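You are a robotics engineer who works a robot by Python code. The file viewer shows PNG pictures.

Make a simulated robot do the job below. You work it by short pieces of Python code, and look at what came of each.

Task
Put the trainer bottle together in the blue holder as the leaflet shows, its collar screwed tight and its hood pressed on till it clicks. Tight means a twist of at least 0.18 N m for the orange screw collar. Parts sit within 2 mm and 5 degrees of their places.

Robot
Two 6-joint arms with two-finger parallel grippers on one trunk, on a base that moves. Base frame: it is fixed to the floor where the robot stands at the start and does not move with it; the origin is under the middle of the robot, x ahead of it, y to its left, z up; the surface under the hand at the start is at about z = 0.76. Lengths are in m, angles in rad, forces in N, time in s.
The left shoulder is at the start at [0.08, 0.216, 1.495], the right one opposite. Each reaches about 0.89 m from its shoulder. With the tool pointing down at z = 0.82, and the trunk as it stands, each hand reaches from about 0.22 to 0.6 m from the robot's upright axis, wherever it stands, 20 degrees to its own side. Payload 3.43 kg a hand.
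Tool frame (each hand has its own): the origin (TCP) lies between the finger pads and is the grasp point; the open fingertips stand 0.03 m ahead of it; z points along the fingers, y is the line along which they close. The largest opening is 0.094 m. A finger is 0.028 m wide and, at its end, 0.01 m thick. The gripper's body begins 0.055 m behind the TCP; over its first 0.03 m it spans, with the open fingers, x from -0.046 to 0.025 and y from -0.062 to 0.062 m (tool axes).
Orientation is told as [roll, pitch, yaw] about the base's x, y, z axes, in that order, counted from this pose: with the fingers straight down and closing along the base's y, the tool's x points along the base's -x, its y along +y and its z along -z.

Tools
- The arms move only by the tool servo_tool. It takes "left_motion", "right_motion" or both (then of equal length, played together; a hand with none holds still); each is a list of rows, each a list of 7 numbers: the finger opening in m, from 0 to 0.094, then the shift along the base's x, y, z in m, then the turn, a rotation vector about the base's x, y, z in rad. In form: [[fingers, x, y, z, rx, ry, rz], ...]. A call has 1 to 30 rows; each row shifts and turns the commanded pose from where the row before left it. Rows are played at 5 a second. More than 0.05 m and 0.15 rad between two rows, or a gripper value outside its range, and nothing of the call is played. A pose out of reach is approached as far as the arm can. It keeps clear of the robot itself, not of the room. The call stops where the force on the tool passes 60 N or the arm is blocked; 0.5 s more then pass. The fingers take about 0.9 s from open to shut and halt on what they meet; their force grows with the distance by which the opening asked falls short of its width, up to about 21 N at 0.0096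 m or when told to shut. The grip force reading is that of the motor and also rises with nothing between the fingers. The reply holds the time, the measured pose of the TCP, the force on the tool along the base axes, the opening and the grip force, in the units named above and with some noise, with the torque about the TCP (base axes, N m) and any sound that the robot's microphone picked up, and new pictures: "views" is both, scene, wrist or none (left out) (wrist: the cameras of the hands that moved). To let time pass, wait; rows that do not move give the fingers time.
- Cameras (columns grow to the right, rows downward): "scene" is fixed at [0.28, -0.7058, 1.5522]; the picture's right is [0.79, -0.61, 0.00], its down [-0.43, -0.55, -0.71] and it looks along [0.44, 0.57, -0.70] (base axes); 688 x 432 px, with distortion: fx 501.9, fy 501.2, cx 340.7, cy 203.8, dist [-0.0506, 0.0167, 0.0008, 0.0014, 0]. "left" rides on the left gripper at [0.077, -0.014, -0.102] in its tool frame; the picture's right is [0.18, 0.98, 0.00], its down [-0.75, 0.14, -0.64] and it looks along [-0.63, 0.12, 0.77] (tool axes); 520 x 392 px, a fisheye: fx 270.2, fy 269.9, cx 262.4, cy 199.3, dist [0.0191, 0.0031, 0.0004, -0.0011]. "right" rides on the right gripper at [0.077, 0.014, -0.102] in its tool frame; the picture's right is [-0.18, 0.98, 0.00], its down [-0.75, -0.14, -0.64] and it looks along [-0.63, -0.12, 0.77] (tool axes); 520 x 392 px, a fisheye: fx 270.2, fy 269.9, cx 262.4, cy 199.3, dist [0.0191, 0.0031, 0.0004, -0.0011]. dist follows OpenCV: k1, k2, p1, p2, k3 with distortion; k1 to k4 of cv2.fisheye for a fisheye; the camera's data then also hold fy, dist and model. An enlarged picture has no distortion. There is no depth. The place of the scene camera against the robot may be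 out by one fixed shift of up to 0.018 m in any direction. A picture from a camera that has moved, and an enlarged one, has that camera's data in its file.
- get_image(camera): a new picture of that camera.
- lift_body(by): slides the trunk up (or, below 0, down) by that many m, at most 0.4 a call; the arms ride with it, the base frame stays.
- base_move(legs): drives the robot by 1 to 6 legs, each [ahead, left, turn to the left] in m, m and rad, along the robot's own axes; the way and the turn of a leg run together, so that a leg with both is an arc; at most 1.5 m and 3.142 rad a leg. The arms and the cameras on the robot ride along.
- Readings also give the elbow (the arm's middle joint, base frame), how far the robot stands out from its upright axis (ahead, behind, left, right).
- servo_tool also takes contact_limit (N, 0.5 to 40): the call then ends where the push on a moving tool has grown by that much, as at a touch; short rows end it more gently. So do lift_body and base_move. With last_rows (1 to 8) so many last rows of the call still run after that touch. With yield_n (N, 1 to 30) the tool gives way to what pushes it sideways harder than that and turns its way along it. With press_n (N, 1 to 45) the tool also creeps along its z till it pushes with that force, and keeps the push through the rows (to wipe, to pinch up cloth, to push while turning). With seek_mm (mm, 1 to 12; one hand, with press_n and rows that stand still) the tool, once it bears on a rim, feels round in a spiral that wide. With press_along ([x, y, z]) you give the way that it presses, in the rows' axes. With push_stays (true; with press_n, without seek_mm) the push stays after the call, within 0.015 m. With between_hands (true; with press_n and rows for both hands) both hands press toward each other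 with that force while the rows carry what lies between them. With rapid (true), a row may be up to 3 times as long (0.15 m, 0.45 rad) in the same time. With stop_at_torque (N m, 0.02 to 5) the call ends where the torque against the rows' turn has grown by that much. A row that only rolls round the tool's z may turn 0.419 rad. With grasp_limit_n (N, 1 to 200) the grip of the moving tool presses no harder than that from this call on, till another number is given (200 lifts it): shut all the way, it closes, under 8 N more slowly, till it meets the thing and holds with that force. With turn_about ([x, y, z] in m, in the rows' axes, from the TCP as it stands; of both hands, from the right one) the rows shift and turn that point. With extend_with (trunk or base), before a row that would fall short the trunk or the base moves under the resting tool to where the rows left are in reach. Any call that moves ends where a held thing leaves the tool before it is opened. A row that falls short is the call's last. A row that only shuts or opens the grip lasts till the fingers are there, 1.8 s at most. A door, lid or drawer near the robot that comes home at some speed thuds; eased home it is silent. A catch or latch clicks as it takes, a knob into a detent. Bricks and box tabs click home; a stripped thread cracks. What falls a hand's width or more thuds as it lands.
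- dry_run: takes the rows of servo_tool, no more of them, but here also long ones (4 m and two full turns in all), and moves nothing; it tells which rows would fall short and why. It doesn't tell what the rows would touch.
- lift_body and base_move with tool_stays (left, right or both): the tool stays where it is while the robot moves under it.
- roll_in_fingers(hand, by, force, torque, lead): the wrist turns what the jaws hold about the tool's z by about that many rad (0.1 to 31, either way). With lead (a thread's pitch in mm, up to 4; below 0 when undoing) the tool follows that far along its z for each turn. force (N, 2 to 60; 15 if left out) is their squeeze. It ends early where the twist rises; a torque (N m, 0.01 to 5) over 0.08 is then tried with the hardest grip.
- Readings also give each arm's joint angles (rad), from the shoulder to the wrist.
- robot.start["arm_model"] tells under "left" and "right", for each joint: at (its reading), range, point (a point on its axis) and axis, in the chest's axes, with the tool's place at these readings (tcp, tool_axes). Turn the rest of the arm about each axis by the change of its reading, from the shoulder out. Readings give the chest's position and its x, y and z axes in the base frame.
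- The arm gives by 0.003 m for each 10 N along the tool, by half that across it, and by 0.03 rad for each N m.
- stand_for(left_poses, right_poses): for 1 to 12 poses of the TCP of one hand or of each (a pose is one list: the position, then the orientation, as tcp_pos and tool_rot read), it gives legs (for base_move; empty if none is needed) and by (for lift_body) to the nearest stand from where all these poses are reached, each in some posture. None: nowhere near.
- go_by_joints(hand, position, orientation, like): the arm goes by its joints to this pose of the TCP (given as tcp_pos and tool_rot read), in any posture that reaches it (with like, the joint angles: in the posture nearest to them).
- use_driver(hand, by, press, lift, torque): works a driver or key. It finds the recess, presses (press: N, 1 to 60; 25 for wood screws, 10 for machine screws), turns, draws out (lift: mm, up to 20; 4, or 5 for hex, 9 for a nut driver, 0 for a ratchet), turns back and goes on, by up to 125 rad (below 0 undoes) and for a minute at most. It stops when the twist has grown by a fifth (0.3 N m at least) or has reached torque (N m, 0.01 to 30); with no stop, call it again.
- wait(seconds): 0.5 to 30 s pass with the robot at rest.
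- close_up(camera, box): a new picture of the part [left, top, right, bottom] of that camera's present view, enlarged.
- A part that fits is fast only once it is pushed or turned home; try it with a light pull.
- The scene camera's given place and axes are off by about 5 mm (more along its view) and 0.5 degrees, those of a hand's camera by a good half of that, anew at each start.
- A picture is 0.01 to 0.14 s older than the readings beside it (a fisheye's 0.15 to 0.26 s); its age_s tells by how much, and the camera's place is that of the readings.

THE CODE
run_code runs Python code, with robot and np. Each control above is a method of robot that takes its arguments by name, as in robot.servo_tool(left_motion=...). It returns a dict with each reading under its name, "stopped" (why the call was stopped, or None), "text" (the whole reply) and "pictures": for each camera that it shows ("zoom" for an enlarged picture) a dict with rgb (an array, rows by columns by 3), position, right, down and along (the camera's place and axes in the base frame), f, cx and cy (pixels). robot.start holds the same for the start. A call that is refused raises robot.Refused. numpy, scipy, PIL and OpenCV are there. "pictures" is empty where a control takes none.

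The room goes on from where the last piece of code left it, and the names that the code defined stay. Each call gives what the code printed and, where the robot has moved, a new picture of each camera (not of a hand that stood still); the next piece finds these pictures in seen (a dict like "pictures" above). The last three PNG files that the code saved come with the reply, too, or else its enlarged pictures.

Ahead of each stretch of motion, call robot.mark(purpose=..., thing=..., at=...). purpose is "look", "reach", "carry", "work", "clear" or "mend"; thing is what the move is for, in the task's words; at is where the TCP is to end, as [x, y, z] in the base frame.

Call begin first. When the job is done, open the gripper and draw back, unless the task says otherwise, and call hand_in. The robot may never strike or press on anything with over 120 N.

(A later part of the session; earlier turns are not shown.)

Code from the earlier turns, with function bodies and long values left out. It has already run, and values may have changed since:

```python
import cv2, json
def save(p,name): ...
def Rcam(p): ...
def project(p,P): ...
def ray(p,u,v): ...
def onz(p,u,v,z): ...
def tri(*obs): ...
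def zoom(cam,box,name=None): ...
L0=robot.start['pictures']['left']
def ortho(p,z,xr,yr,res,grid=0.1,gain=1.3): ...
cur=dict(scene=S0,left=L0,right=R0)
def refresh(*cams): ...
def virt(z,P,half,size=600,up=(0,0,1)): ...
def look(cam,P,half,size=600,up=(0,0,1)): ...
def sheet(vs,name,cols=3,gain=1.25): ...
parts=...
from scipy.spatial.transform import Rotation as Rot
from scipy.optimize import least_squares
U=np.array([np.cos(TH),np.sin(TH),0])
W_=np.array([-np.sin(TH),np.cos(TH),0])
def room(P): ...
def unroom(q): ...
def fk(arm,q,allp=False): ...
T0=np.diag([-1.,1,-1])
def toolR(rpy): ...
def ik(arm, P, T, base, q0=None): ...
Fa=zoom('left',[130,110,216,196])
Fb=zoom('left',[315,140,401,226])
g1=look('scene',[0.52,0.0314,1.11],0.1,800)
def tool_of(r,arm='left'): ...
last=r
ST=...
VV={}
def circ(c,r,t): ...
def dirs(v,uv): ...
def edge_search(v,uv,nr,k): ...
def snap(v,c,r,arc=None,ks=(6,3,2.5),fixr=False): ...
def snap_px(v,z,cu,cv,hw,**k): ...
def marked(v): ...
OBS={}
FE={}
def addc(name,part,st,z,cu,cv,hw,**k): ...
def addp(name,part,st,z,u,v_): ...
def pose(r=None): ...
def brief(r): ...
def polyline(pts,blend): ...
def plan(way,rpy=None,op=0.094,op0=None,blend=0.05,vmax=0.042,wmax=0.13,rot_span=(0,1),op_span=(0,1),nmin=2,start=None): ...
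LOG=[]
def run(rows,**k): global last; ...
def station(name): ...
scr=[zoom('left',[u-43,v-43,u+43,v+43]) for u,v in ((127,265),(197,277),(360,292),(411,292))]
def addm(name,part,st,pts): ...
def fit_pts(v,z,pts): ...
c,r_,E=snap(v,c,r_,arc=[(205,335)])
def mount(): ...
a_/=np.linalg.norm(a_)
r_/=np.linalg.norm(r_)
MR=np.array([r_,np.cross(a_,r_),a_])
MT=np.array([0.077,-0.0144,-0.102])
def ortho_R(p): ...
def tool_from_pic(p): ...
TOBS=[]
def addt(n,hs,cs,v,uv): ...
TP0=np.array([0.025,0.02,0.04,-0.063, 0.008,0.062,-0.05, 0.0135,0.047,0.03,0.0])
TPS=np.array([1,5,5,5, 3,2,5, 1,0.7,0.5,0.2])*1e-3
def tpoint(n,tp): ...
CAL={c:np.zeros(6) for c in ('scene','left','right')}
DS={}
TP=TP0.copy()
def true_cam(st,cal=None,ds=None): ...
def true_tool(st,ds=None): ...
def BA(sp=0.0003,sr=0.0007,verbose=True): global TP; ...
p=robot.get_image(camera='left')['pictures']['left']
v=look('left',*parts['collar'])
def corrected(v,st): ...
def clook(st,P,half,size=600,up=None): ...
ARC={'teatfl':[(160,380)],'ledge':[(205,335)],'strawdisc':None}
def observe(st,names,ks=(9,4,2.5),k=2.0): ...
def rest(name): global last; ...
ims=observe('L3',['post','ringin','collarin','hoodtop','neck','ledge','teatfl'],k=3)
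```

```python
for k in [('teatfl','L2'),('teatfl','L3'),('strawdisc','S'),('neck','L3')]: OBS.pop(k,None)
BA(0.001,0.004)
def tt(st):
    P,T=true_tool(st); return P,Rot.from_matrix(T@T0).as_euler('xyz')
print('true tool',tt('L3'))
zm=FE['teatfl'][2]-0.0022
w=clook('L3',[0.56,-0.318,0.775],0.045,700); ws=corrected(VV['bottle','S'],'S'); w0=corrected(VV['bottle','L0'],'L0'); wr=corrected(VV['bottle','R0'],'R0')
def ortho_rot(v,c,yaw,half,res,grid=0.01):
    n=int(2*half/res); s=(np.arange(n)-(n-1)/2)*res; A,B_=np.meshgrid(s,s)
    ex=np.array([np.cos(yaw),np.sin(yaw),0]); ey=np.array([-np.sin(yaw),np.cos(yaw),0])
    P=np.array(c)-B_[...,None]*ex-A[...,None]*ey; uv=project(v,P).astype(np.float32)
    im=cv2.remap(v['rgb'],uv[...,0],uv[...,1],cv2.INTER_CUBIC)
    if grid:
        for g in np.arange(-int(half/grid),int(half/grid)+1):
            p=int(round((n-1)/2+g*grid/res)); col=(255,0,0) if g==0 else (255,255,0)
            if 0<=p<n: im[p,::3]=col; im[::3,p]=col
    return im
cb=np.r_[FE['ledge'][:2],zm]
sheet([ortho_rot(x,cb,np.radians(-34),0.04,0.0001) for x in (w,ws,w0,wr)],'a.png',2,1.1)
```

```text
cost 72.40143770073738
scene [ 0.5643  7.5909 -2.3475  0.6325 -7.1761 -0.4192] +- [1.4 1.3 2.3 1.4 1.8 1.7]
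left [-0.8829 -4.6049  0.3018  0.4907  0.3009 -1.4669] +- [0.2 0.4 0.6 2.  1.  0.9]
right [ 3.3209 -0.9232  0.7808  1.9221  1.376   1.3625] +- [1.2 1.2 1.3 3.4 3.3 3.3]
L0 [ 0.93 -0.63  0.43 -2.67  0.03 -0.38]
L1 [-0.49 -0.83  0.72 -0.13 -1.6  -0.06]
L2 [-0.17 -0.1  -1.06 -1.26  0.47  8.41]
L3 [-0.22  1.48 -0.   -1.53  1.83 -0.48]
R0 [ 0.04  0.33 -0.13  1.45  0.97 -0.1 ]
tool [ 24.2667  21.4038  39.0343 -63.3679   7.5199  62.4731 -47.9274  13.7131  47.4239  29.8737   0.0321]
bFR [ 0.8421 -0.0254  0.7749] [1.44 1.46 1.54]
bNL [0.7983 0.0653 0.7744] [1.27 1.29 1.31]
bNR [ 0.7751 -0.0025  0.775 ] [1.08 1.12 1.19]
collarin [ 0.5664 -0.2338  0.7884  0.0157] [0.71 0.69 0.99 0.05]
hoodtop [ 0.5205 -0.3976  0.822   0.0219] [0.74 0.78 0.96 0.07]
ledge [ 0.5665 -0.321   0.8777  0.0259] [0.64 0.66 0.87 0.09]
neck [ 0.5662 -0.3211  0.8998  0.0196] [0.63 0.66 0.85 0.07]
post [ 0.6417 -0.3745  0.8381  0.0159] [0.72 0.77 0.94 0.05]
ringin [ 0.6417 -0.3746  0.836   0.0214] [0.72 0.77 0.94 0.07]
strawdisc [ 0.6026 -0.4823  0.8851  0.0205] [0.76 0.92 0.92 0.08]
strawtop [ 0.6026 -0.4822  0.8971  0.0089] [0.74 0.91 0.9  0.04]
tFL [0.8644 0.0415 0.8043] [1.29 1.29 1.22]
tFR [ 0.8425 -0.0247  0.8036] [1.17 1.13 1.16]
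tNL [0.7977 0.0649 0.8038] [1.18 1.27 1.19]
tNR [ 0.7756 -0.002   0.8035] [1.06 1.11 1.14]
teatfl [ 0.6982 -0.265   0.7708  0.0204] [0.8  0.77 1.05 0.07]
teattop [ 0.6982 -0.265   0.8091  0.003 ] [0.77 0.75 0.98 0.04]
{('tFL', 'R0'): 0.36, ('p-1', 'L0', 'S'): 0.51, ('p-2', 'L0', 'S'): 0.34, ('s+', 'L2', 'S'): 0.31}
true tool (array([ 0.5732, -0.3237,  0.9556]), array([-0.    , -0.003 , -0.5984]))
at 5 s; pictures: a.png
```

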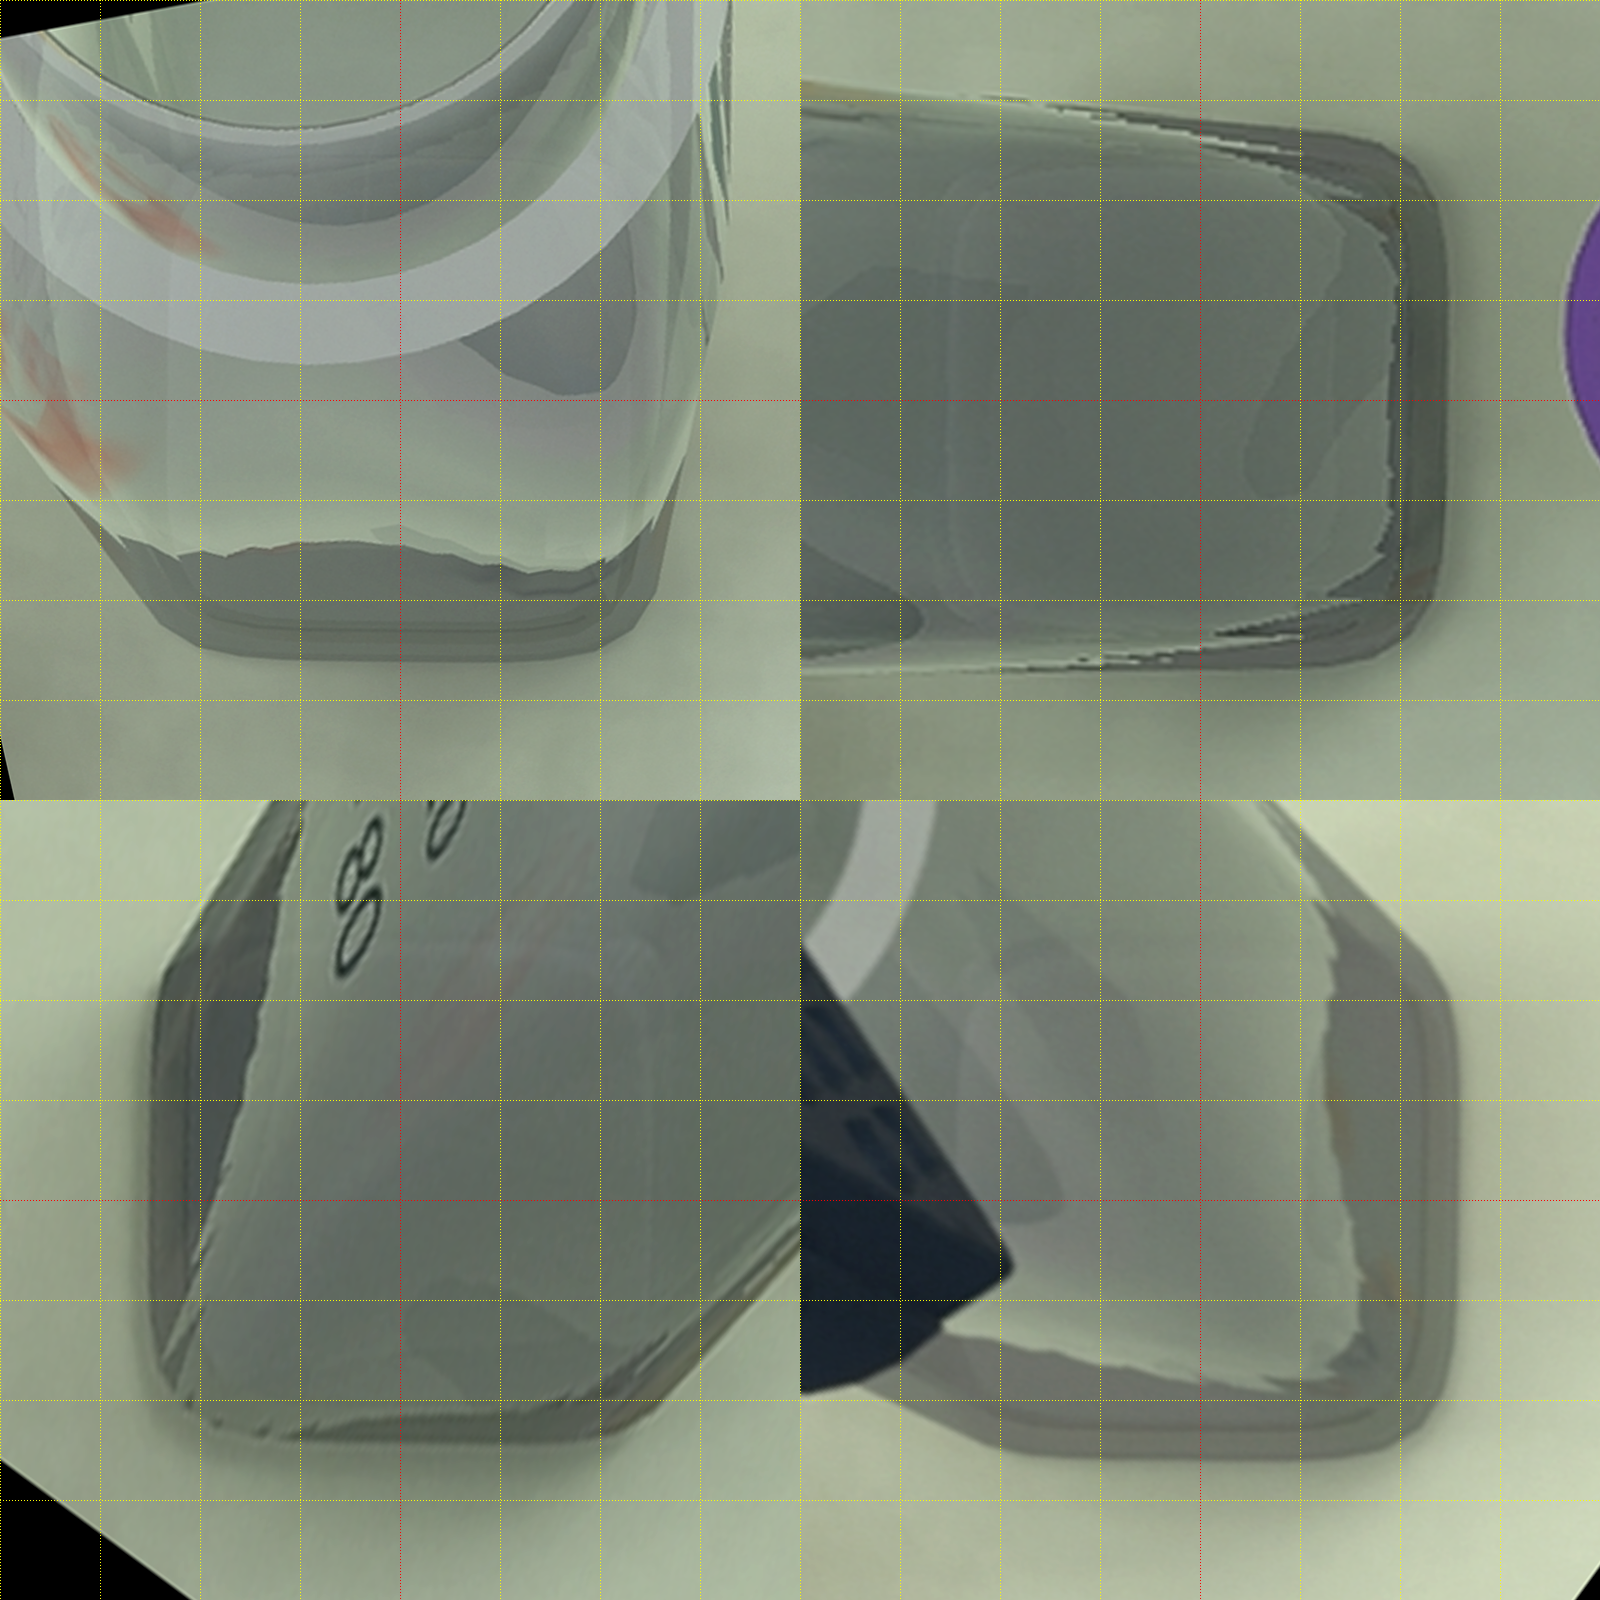

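```python
import inspect
for k in [k for k in OBS if k[1]=='L2']: OBS.pop(k)
TOBS[:]=[(n,('L0' if cs=='L2' else hs),('L0' if cs=='L2' else cs),(ortho_R(L0).T@ortho_R(ST['L2']['pic'])@d if cs=='L2' else d)) for n,hs,cs,d in TOBS if not (hs=='L2' and cs=='S')]
BA(0.0006,0.0015,False); print(tt('L3'),FE['ledge'],FE['neck'])
off=pose()[0]-tt('L3')[0]; print('reading - true',off)
G=np.r_[FE['ledge'][:2]+off[:2],0.858]
robot.mark(purpose='reach',thing='bottle',at=G.tolist())
rows=plan([np.r_[G[:2],0.925],G],[0,0,-0.603],op=0.072,op0=0.094,blend=0.02,vmax=0.03)
run(rows); rest('L4')
w=clook('L4',FE['ledge'][:3]-[0,0,0.02],0.06,800); ws=clook('S',FE['ledge'][:3]-[0,0,0.02],0.08,800)
sheet([w,ws],'g1.png',2,1.2)
```

```text
cost 57.13964431301794
scene [ 0.7411  7.7758 -3.1168  0.83   -7.6614 -0.858 ] +- [1.1 1.1 1.7 1.2 1.4 1.3]
left [-0.8486 -4.5725 -0.2588  0.2662  0.124  -1.846 ] +- [0.1 0.4 0.6 1.6 0.9 0.8]
right [ 3.4514 -1.1998  0.6801  2.8952  2.5157  1.6634] +- [0.9 0.9 1.  2.2 1.9 1.7]
{('tFL', 'R0'): 0.35, ('p-1', 'L0', 'S'): 0.52, ('t-+', 'L1', 'S'): 0.31}
(array([ 0.5732, -0.3237,  0.955 ]), array([ 0.0013, -0.0025, -0.5975])) [ 0.5664 -0.3208  0.8774  0.0259] [ 0.5661 -0.3211  0.8994  0.0195]
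reading - true [ 0.0002 -0.0008 -0.0004]
t: 6.8 | left_tcp_pos: [0.5672, -0.3227, 0.8579] | left_tool_rot: [0.003, 0.004, -0.597] | left_contact_force: [0.2, -0.4, 0.5] | left_moment: [0.04, -0.01, 0.03] | left_opening: 0.0734 | left_grasp_force: 0.1 | left_joint angles: [-0.407, 0.016, 0.0, 1.452, -0.002, -1.471, 0.248] | left joints allow a turn about the tool's z of: [3.142, -2.618] | chest position: [0.1678, -0.2183, 1.495]
t: 7.3 | left_tcp_pos: [0.5673, -0.323, 0.8582] | left_tool_rot: [0.003, 0.002, -0.597] | left_contact_force: [-0.7, -0.9, -0.6] | left_mean force: [-0.24, 0.18, 0.28] | left_moment: [-0.05, 0.0, 0.03] | left_opening: 0.0734 | left_grasp_force: 0.0 | left_joint angles: [-0.407, 0.016, 0.0, 1.454, -0.002, -1.471, 0.248] | chest position: [0.1679, -0.2184, 1.4949]
L4 cam in tool [ 0.0776 -0.0136 -0.1022] [ 0.5773  0.483  -1.3259]
at 7 s; pictures: scene, left, g1.png
```

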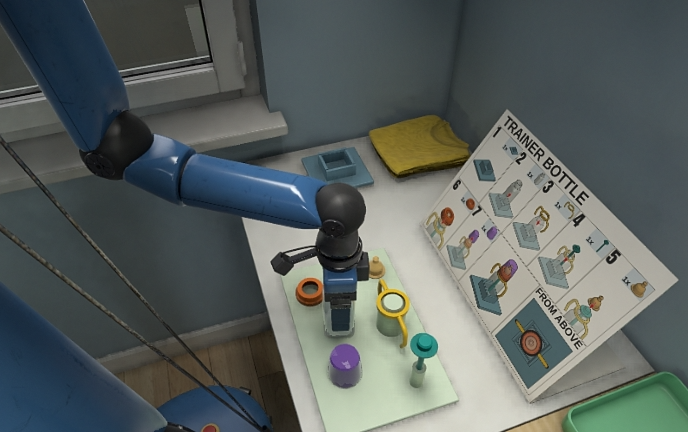

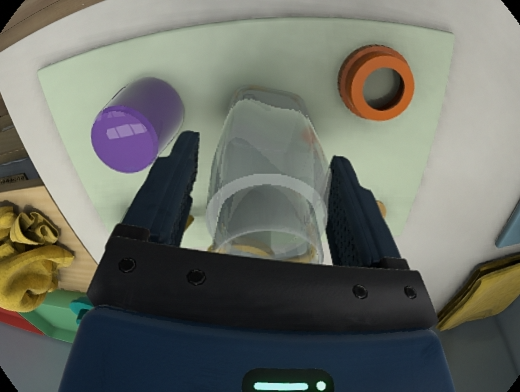

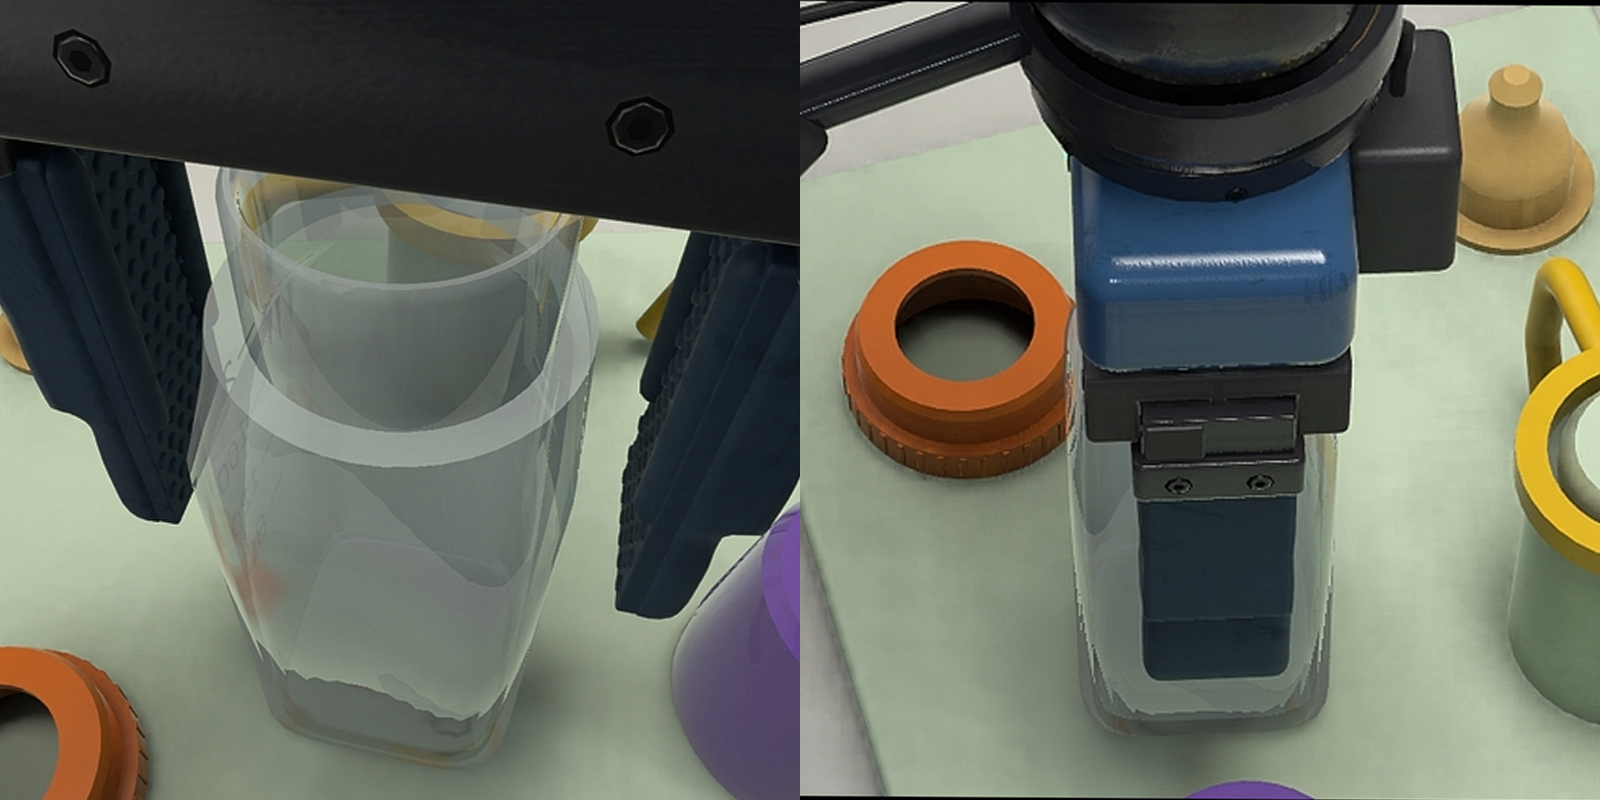

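```python
ims=observe('L4',['collarin','hoodtop','ledge'],ks=(14,4,2.5),k=1.8)
VV['grip4','S']=ws['nom']
BA(0.0006,0.0015,False); print(tt('L4'),DS['L4']*1000)
P,T=true_tool('L4'); print('ledge in tool',T.T@(FE['ledge'][:3]-P))
sheet(ims,'g2.png',3,1)
```

```text
collarin L4 [ 0.03 -0.34  0.  ] -0.0 178
hoodtop L4 [ 0.1  -0.16  0.  ] -0.02 171
ledge L4 [-0.05 -0.1   0.  ] -0.12 56
cost 57.64759442143786
scene [ 0.7967  7.758  -3.3463  0.7496 -7.6189 -0.9517] +- [1.1 1.  1.5 1.1 1.3 1.2]
left [-0.8537 -4.574  -0.3054  0.228   0.1561 -1.8475] +- [0.1 0.4 0.6 1.5 0.9 0.8]
right [ 3.3461 -1.1928  0.6789  2.8356  2.4642  1.5666] +- [0.8 0.9 0.9 2.1 1.8 1.7]
{('tFL', 'R0'): 0.35, ('p-1', 'L0', 'S'): 0.52, ('t-+', 'L1', 'S'): 0.31}
(array([ 0.567 , -0.3222,  0.8584]), array([ 0.001 ,  0.0019, -0.5982])) [-0.1137  0.0948  0.0812  0.3404 -0.1187 -0.0957]
ledge in tool [ 0.0012  0.0007 -0.0189]
at 7 s; pictures: g2.png
```

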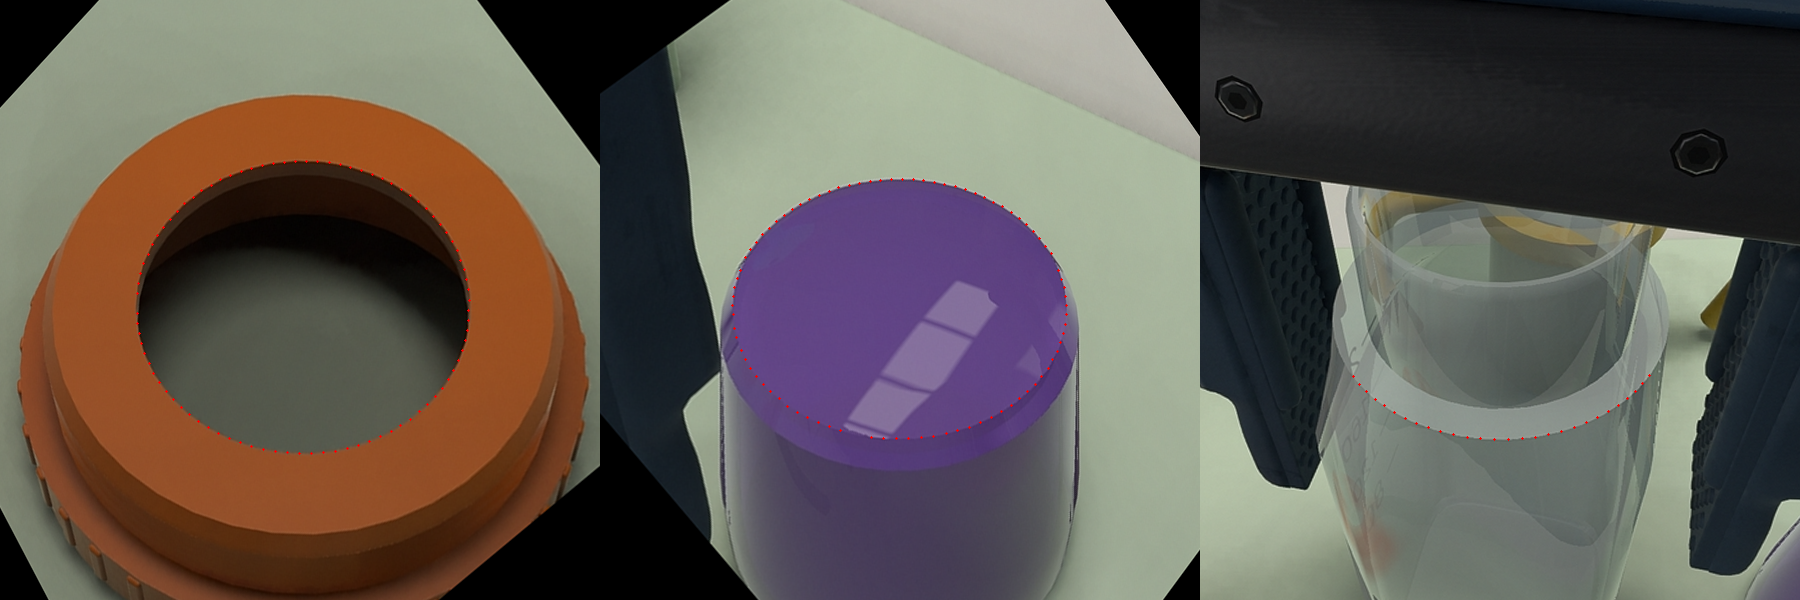

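```python
def pose(r=None):
    p=robot.get_image(camera='left')['pictures']['left']; cur['left']=p
    P,T=tool_from_pic(p); return P,Rot.from_matrix(T@T0)
def showpose():
    P,R_=pose(); print('pose',P,R_.as_euler('xyz'))
HC=np.mean([FE[k] for k in ('tNL','tNR','tFL','tFR')],0); print(HC)
d1=FE['tFR']-FE['tNR']+FE['tFL']-FE['tNL']; d2=FE['tNL']-FE['tNR']+FE['tFL']-FE['tFR']
HY=(np.arctan2(d1[1],d1[0])+np.arctan2(d2[1],d2[0])-np.pi/2)/2; print(HY)
run([[0,0,0,0,0,0,0]])
if 0.045<last['left_opening']<0.06:
    P,R_=pose(); Tg=toolR([0,0,HY]); tgt=HC-Tg@[0.0012,0,0]
    robot.mark(purpose='carry',thing='bottle',at=[float(tgt[0]),float(tgt[1]),0.865])
    rows=plan([P+[0,0,0.095],np.r_[tgt[:2],0.953],np.r_[tgt[:2],0.908]],[0,0,HY],op=0,blend=[0.06,0.035],rot_span=(0.1,0.9))
    d=robot.dry_run(left_motion=rows)['text']; print(len(rows),d)
    if 'every row' in d:
        run(rows); rest('L5'); showpose()
        w=clook('L5',HC,0.06,900); ws=clook('S',HC+[0,0,0.02],0.07,900)
        sheet([w,ws],'g1.png',2,1.5)
```

```text
[0.8203 0.0208 0.8031]
-0.32549784098606166
t: 8.6 | left_tcp_pos: [0.5671, -0.3228, 0.8578] | left_tool_rot: [0.003, 0.004, -0.597] | left_contact_force: [1.2, 0.6, 1.2] | left_mean force: [-0.07, 0.19, 0.3] | left_moment: [0.01, 0.01, 0.0] | left_opening: 0.0577 | left_grasp_force: 20.6 | left_joint angles: [-0.407, 0.016, 0.0, 1.452, -0.002, -1.471, 0.248] | left joints allow a turn about the tool's z of: [3.142, -2.618] | chest position: [0.1678, -0.2183, 1.495]
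16 every row is in reach
t: 12.2 | left_tcp_pos: [0.8214, 0.0189, 0.9073] | left_tool_rot: [0.003, 0.0, -0.328] | left_contact_force: [-0.7, 0.0, -1.4] | left_moment: [-0.02, 0.01, 0.04] | left_opening: 0.0577 | left_grasp_force: 21.6 | left_joint angles: [0.595, 0.422, 0.0, 1.056, -0.002, -1.477, -0.483] | left joints allow a turn about the tool's z of: [2.443, -3.491] | chest position: [0.1679, -0.2185, 1.4949]
t: 12.7 | left_tcp_pos: [0.8215, 0.0189, 0.9073] | left_tool_rot: [0.003, 0.0, -0.328] | left_contact_force: [-0.1, -0.1, -0.2] | left_mean force: [-0.26, -0.22, -0.34] | left_moment: [-0.01, -0.01, 0.0] | left_opening: 0.0577 | left_grasp_force: 21.2 | left_joint angles: [0.595, 0.422, 0.0, 1.056, -0.002, -1.477, -0.483] | chest position: [0.1681, -0.2183, 1.4949]
L5 cam in tool [ 0.0778 -0.0131 -0.1025] [ 0.5786  0.4833 -1.324 ]
pose [0.8212 0.0202 0.9079] [ 0.0008 -0.0014 -0.3274]
at 13 s; pictures: scene, left, g1.png
```

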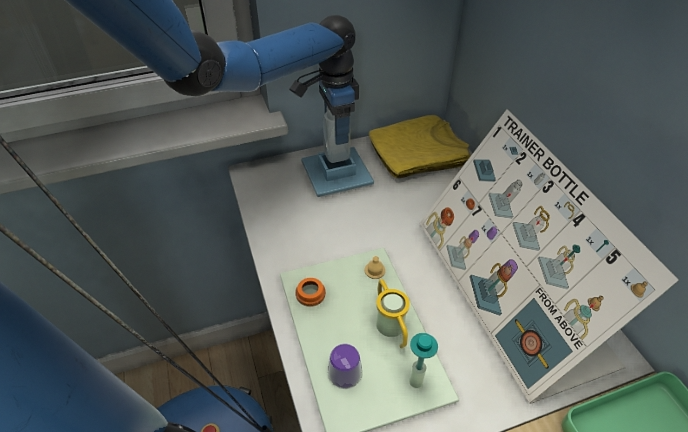

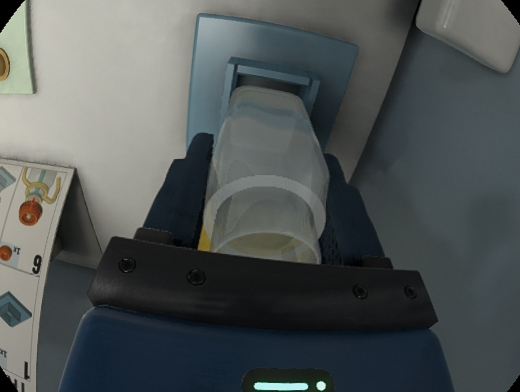

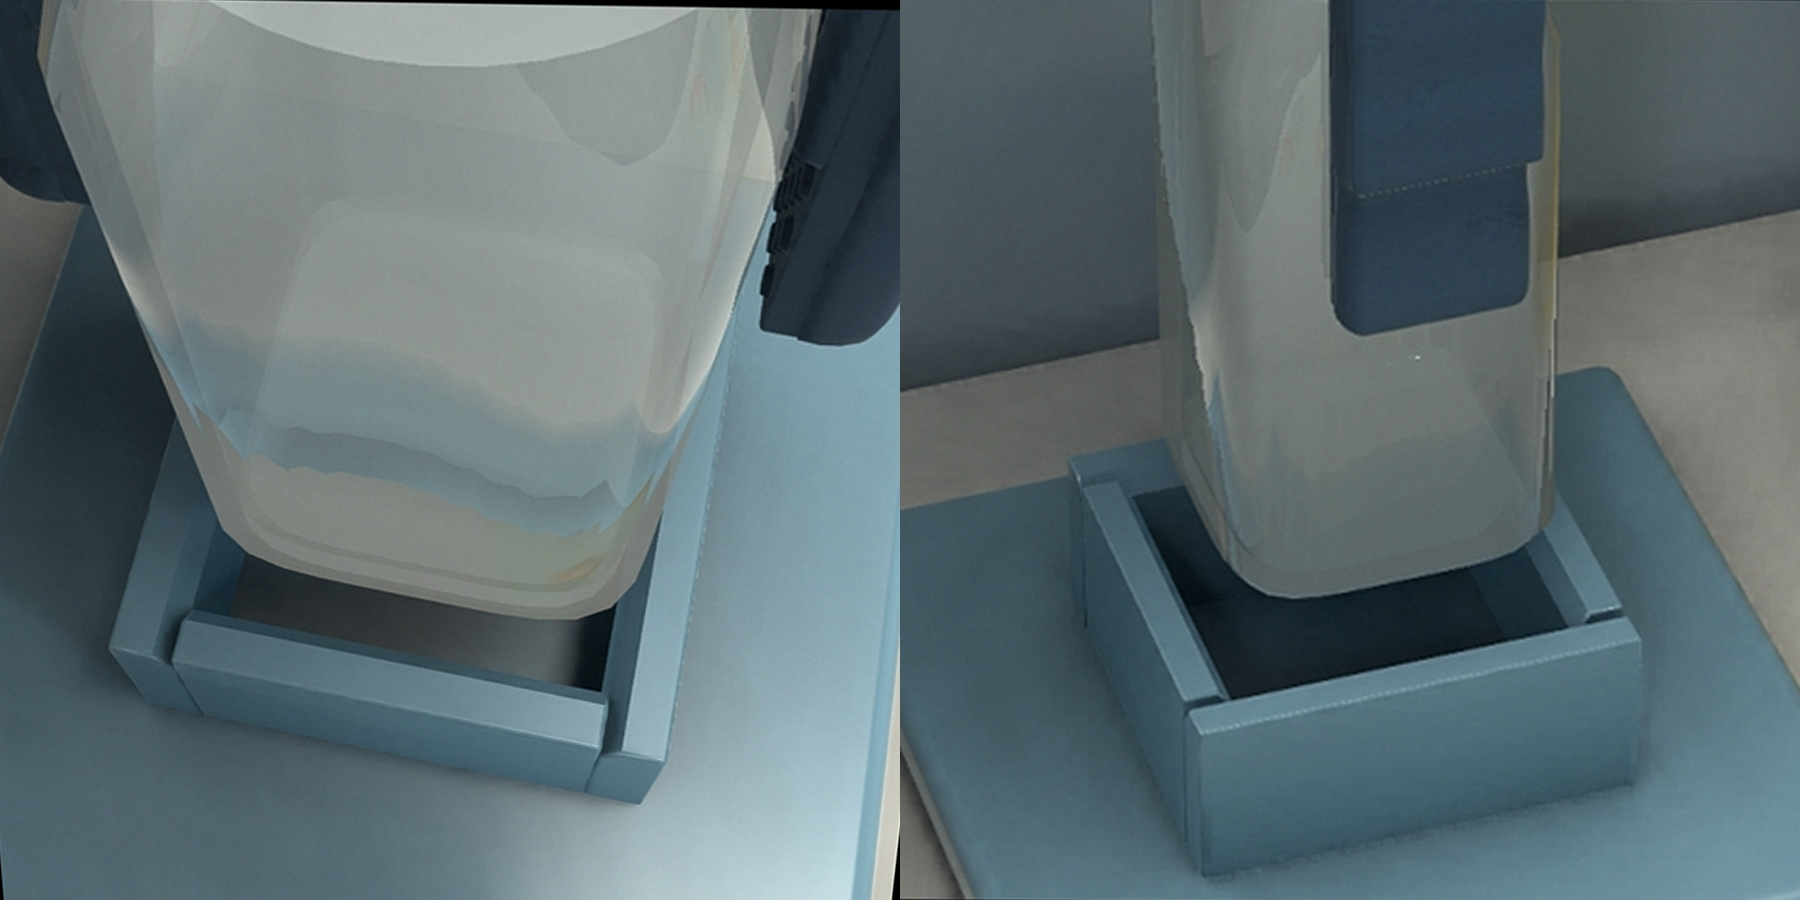

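```python
VV['holder','L5']=w['nom']
for n,p in dict(tNL=(109,649),tNR=(665,762),bNR=(640,804),bNL=(151,705)).items():
    print(n,project(w,FE[n]),p); addp(n,'holder','L5',0.8,*p)
BA(0.0004,0.001,False); print(tt('L5'),DS['L5']*1000)
HC=np.mean([FE[k] for k in ('tNL','tNR','tFL','tFR')],0); print(HC,[room(FE[k]) for k in ('tNL','tNR','tFL','tFR','bNL','bNR','bFR')])
P,T=true_tool('L5'); c=P+T@[0.0012,0,-0.0189]
wl=clook('L5',c,0.045); c,r_,E=snap(wl,c,FE['ledge'][3],arc=[(205,335)],ks=(10,4,2.5)); print('ledge',c,r_,len(E),T.T@(c-P))
w=corrected(w['nom'],'L5'); ws=corrected(ws['nom'],'S')
zb=P[2]+0.0189-0.110
sheet([ortho_rot(x,np.r_[HC[:2],z],HY,0.04,0.0001) for z in (zb,HC[2]) for x in (w,ws)],'g2.png',2,1.5)
```

```text
tNL [119.1182 651.8201] (109, 649)
tNR [669.2158 761.5018] (665, 762)
bNR [647.4453 803.8469] (640, 804)
bNL [153.4755 700.5993] (151, 705)
cost 66.15289646667722
scene [ 0.9733  7.6027 -3.7261  0.7213 -7.9485 -1.3279] +- [0.9 0.9 1.  0.9 1.  1. ]
left [-0.9    -4.56   -0.4277  0.2166  0.4999 -2.3636] +- [0.1 0.4 0.5 1.3 0.8 0.7]
right [ 3.3668 -1.1447  0.6226  3.0482  2.9751  1.2273] +- [0.6 0.7 0.7 1.8 1.4 1.2]
{('tFL', 'R0'): 0.37, ('p-1', 'L0', 'S'): 0.54, ('t-+', 'L1', 'S'): 0.34}
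(array([0.8212, 0.02  , 0.9079]), array([ 0.0005, -0.0015, -0.3275])) [-0.0199 -0.2171 -0.05   -0.2893 -0.0176 -0.0658]
[0.8204 0.0214 0.803 ] [array([0.7331, 0.323 , 0.8028]), array([0.7337, 0.2517, 0.8028]), array([0.8037, 0.3222, 0.8035]), array([0.8046, 0.2523, 0.8028]), array([0.7329, 0.3227, 0.774 ]), array([0.7335, 0.2514, 0.774 ]), array([0.8045, 0.2515, 0.774 ])]
ledge [0.8208 0.0201 0.9268] 0.02600181947003412 56 [ 0.0004  0.     -0.0189]
at 13 s; pictures: g2.png
```

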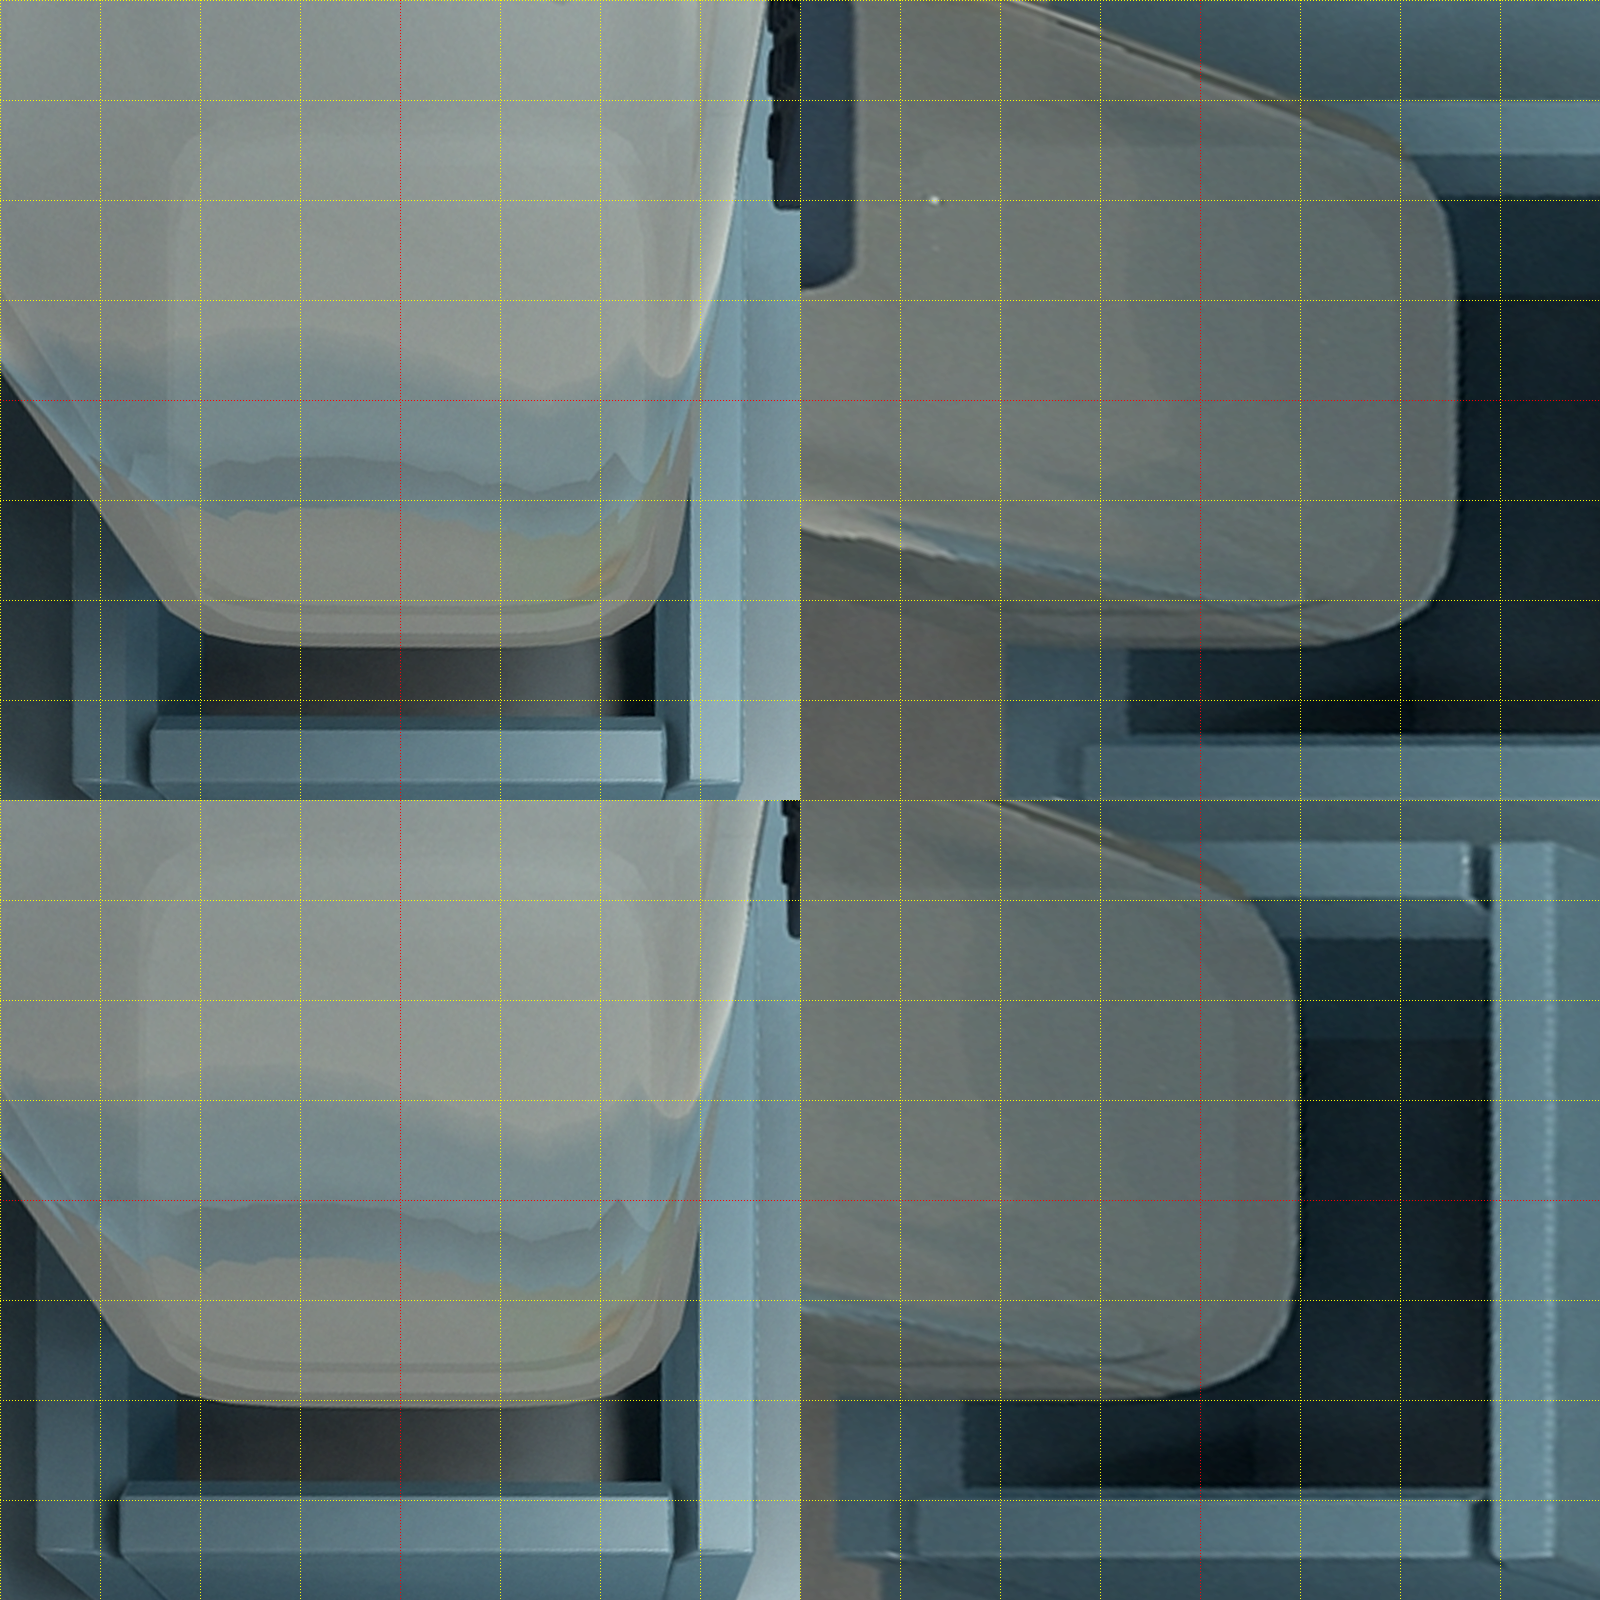

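```python
Z=np.array([0,0,1.0])
def down_rows(op,lat,dzs,rot=(0,0,0),nlat=2):
    rows=[]
    for i,dz in enumerate(dzs):
        k=1/nlat if i<nlat else 0
        rows.append([op,lat[0]*k,lat[1]*k,-dz,rot[0]*k,rot[1]*k,rot[2]*k])
    return np.array(rows,float).tolist()
lat=-0.0003*U+0.0014*W_
robot.mark(purpose='carry',thing='bottle',at=[0.8214,0.0214,0.865])
run(down_rows(0,lat,[0.005]*7+[0.003,0.002,0.0015,0.001,0.001,0.001,0.001],rot=(0,0,0.002)),contact_limit=5)
rest('L6'); showpose()
w=clook('L6',HC,0.06,900); ws=clook('S',HC+[0,0,0.02],0.07,900)
sheet([w,ws],'g1.png',2,1.5)
```

```text
t: 15.7 | left_tcp_pos: [0.8233, 0.0217, 0.8635] | left_tool_rot: [0.003, 0.001, -0.328] | left_contact_force: [0.4, 0.9, 1.4] | left_moment: [0.05, 0.08, 0.02] | left_opening: 0.0577 | left_grasp_force: 20.8 | left_joint angles: [0.597, 0.48, 0.0, 0.819, -0.002, -1.299, -0.483] | left joints allow a turn about the tool's z of: [2.443, -3.491] | chest position: [0.1679, -0.2182, 1.495]
t: 16.2 | left_tcp_pos: [0.8233, 0.0217, 0.8635] | left_tool_rot: [0.003, 0.001, -0.328] | left_contact_force: [-0.5, 0.7, 1.8] | left_mean force: [0.05, 0.8, 1.64] | left_moment: [0.02, 0.1, -0.02] | left_opening: 0.0577 | left_grasp_force: 21.0 | left_joint angles: [0.597, 0.48, 0.0, 0.819, -0.003, -1.299, -0.483] | chest position: [0.1677, -0.2181, 1.495]
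L6 cam in tool [ 0.0781 -0.0156 -0.103 ] [ 0.5816  0.4826 -1.3241]
pose [0.8221 0.021  0.8647] [ 0.0033 -0.0016 -0.327 ]
at 16 s; pictures: scene, left, g1.png
```

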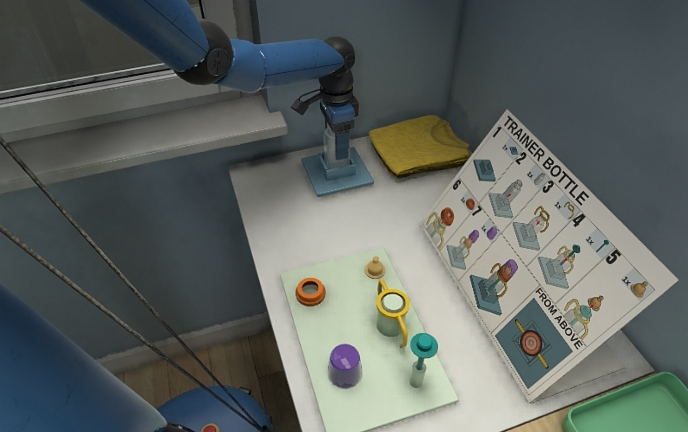

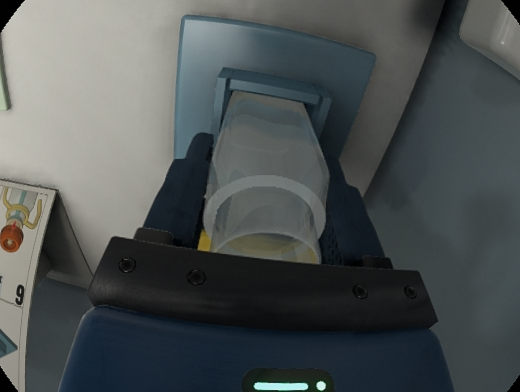

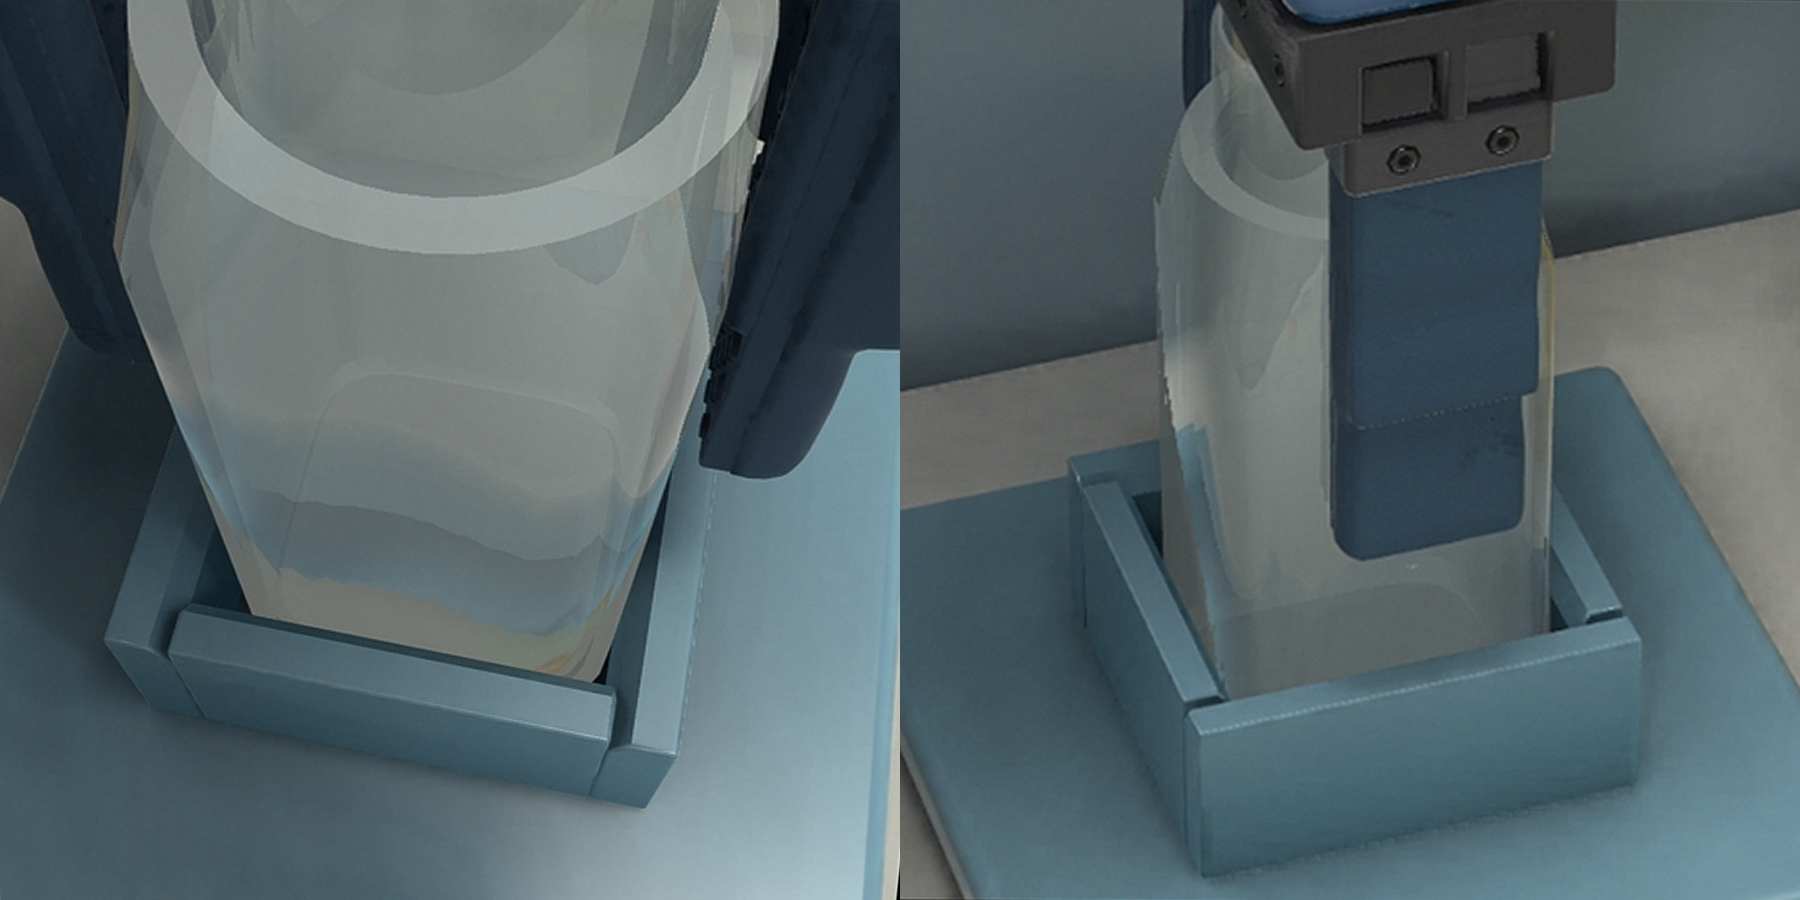

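```python
P,R_=pose()
robot.mark(purpose='clear',thing='bottle',at=[0.821,0.021,0.96])
rows=[[0.078,0,0,0,0,0,0]]+plan([np.r_[P[:2],0.96]],None,op=0.078,vmax=0.035)
run(rows); rest('L7'); showpose()
FE['neckH']=np.r_[0.821,0.0215,0.906,FE['neck'][3]]; FE['ledgeH']=np.r_[0.821,0.0215,0.884,FE['ledge'][3]]; ARC['ledgeH']=ARC['ledge']
w=clook('L7',[0.821,0.0215,0.85],0.065,900); ws=clook('S',[0.821,0.0215,0.875],0.06,900)
sheet([w,ws],'g1.png',2,1.5)
wr=corrected(VV['ring','L1'],'L1'); wr3=corrected(VV['ring','S'],'S'); wr4=corrected(VV['ring','R0'],'R0')
sheet([ortho_rot(x,FE['ringin'][:3]-[0,0,0.004],HY,0.075,0.00025) for x in (wr,wr3,wr4)],'g2.png',3,1.2)
```

```text
t: 18.5 | left_tcp_pos: [0.8214, 0.0204, 0.958] | left_tool_rot: [0.004, -0.001, -0.318] | left_contact_force: [-0.5, -0.2, -0.7] | left_moment: [0.0, -0.01, 0.02] | left_opening: 0.0778 | left_grasp_force: 0.1 | left_joint angles: [0.597, 0.403, 0.0, 1.248, -0.003, -1.649, -0.476] | left joints allow a turn about the tool's z of: [2.443, -3.491] | chest position: [0.168, -0.2182, 1.4949]
t: 19.0 | left_tcp_pos: [0.8211, 0.0203, 0.9579] | left_tool_rot: [0.002, 0.001, -0.318] | left_contact_force: [0.0, 0.4, -0.5] | left_mean force: [-0.11, -0.4, 0.14] | left_moment: [0.0, -0.01, -0.02] | left_opening: 0.0778 | left_grasp_force: 0.0 | left_joint angles: [0.597, 0.403, 0.0, 1.246, -0.003, -1.649, -0.476] | chest position: [0.1679, -0.2183, 1.495]
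L7 cam in tool [ 0.0762 -0.0134 -0.1028] [ 0.579   0.4832 -1.3264]
pose [0.8223 0.0208 0.9587] [ 0.0009 -0.0002 -0.3196]
at 19 s; pictures: scene, left, g1.png, g2.png
```

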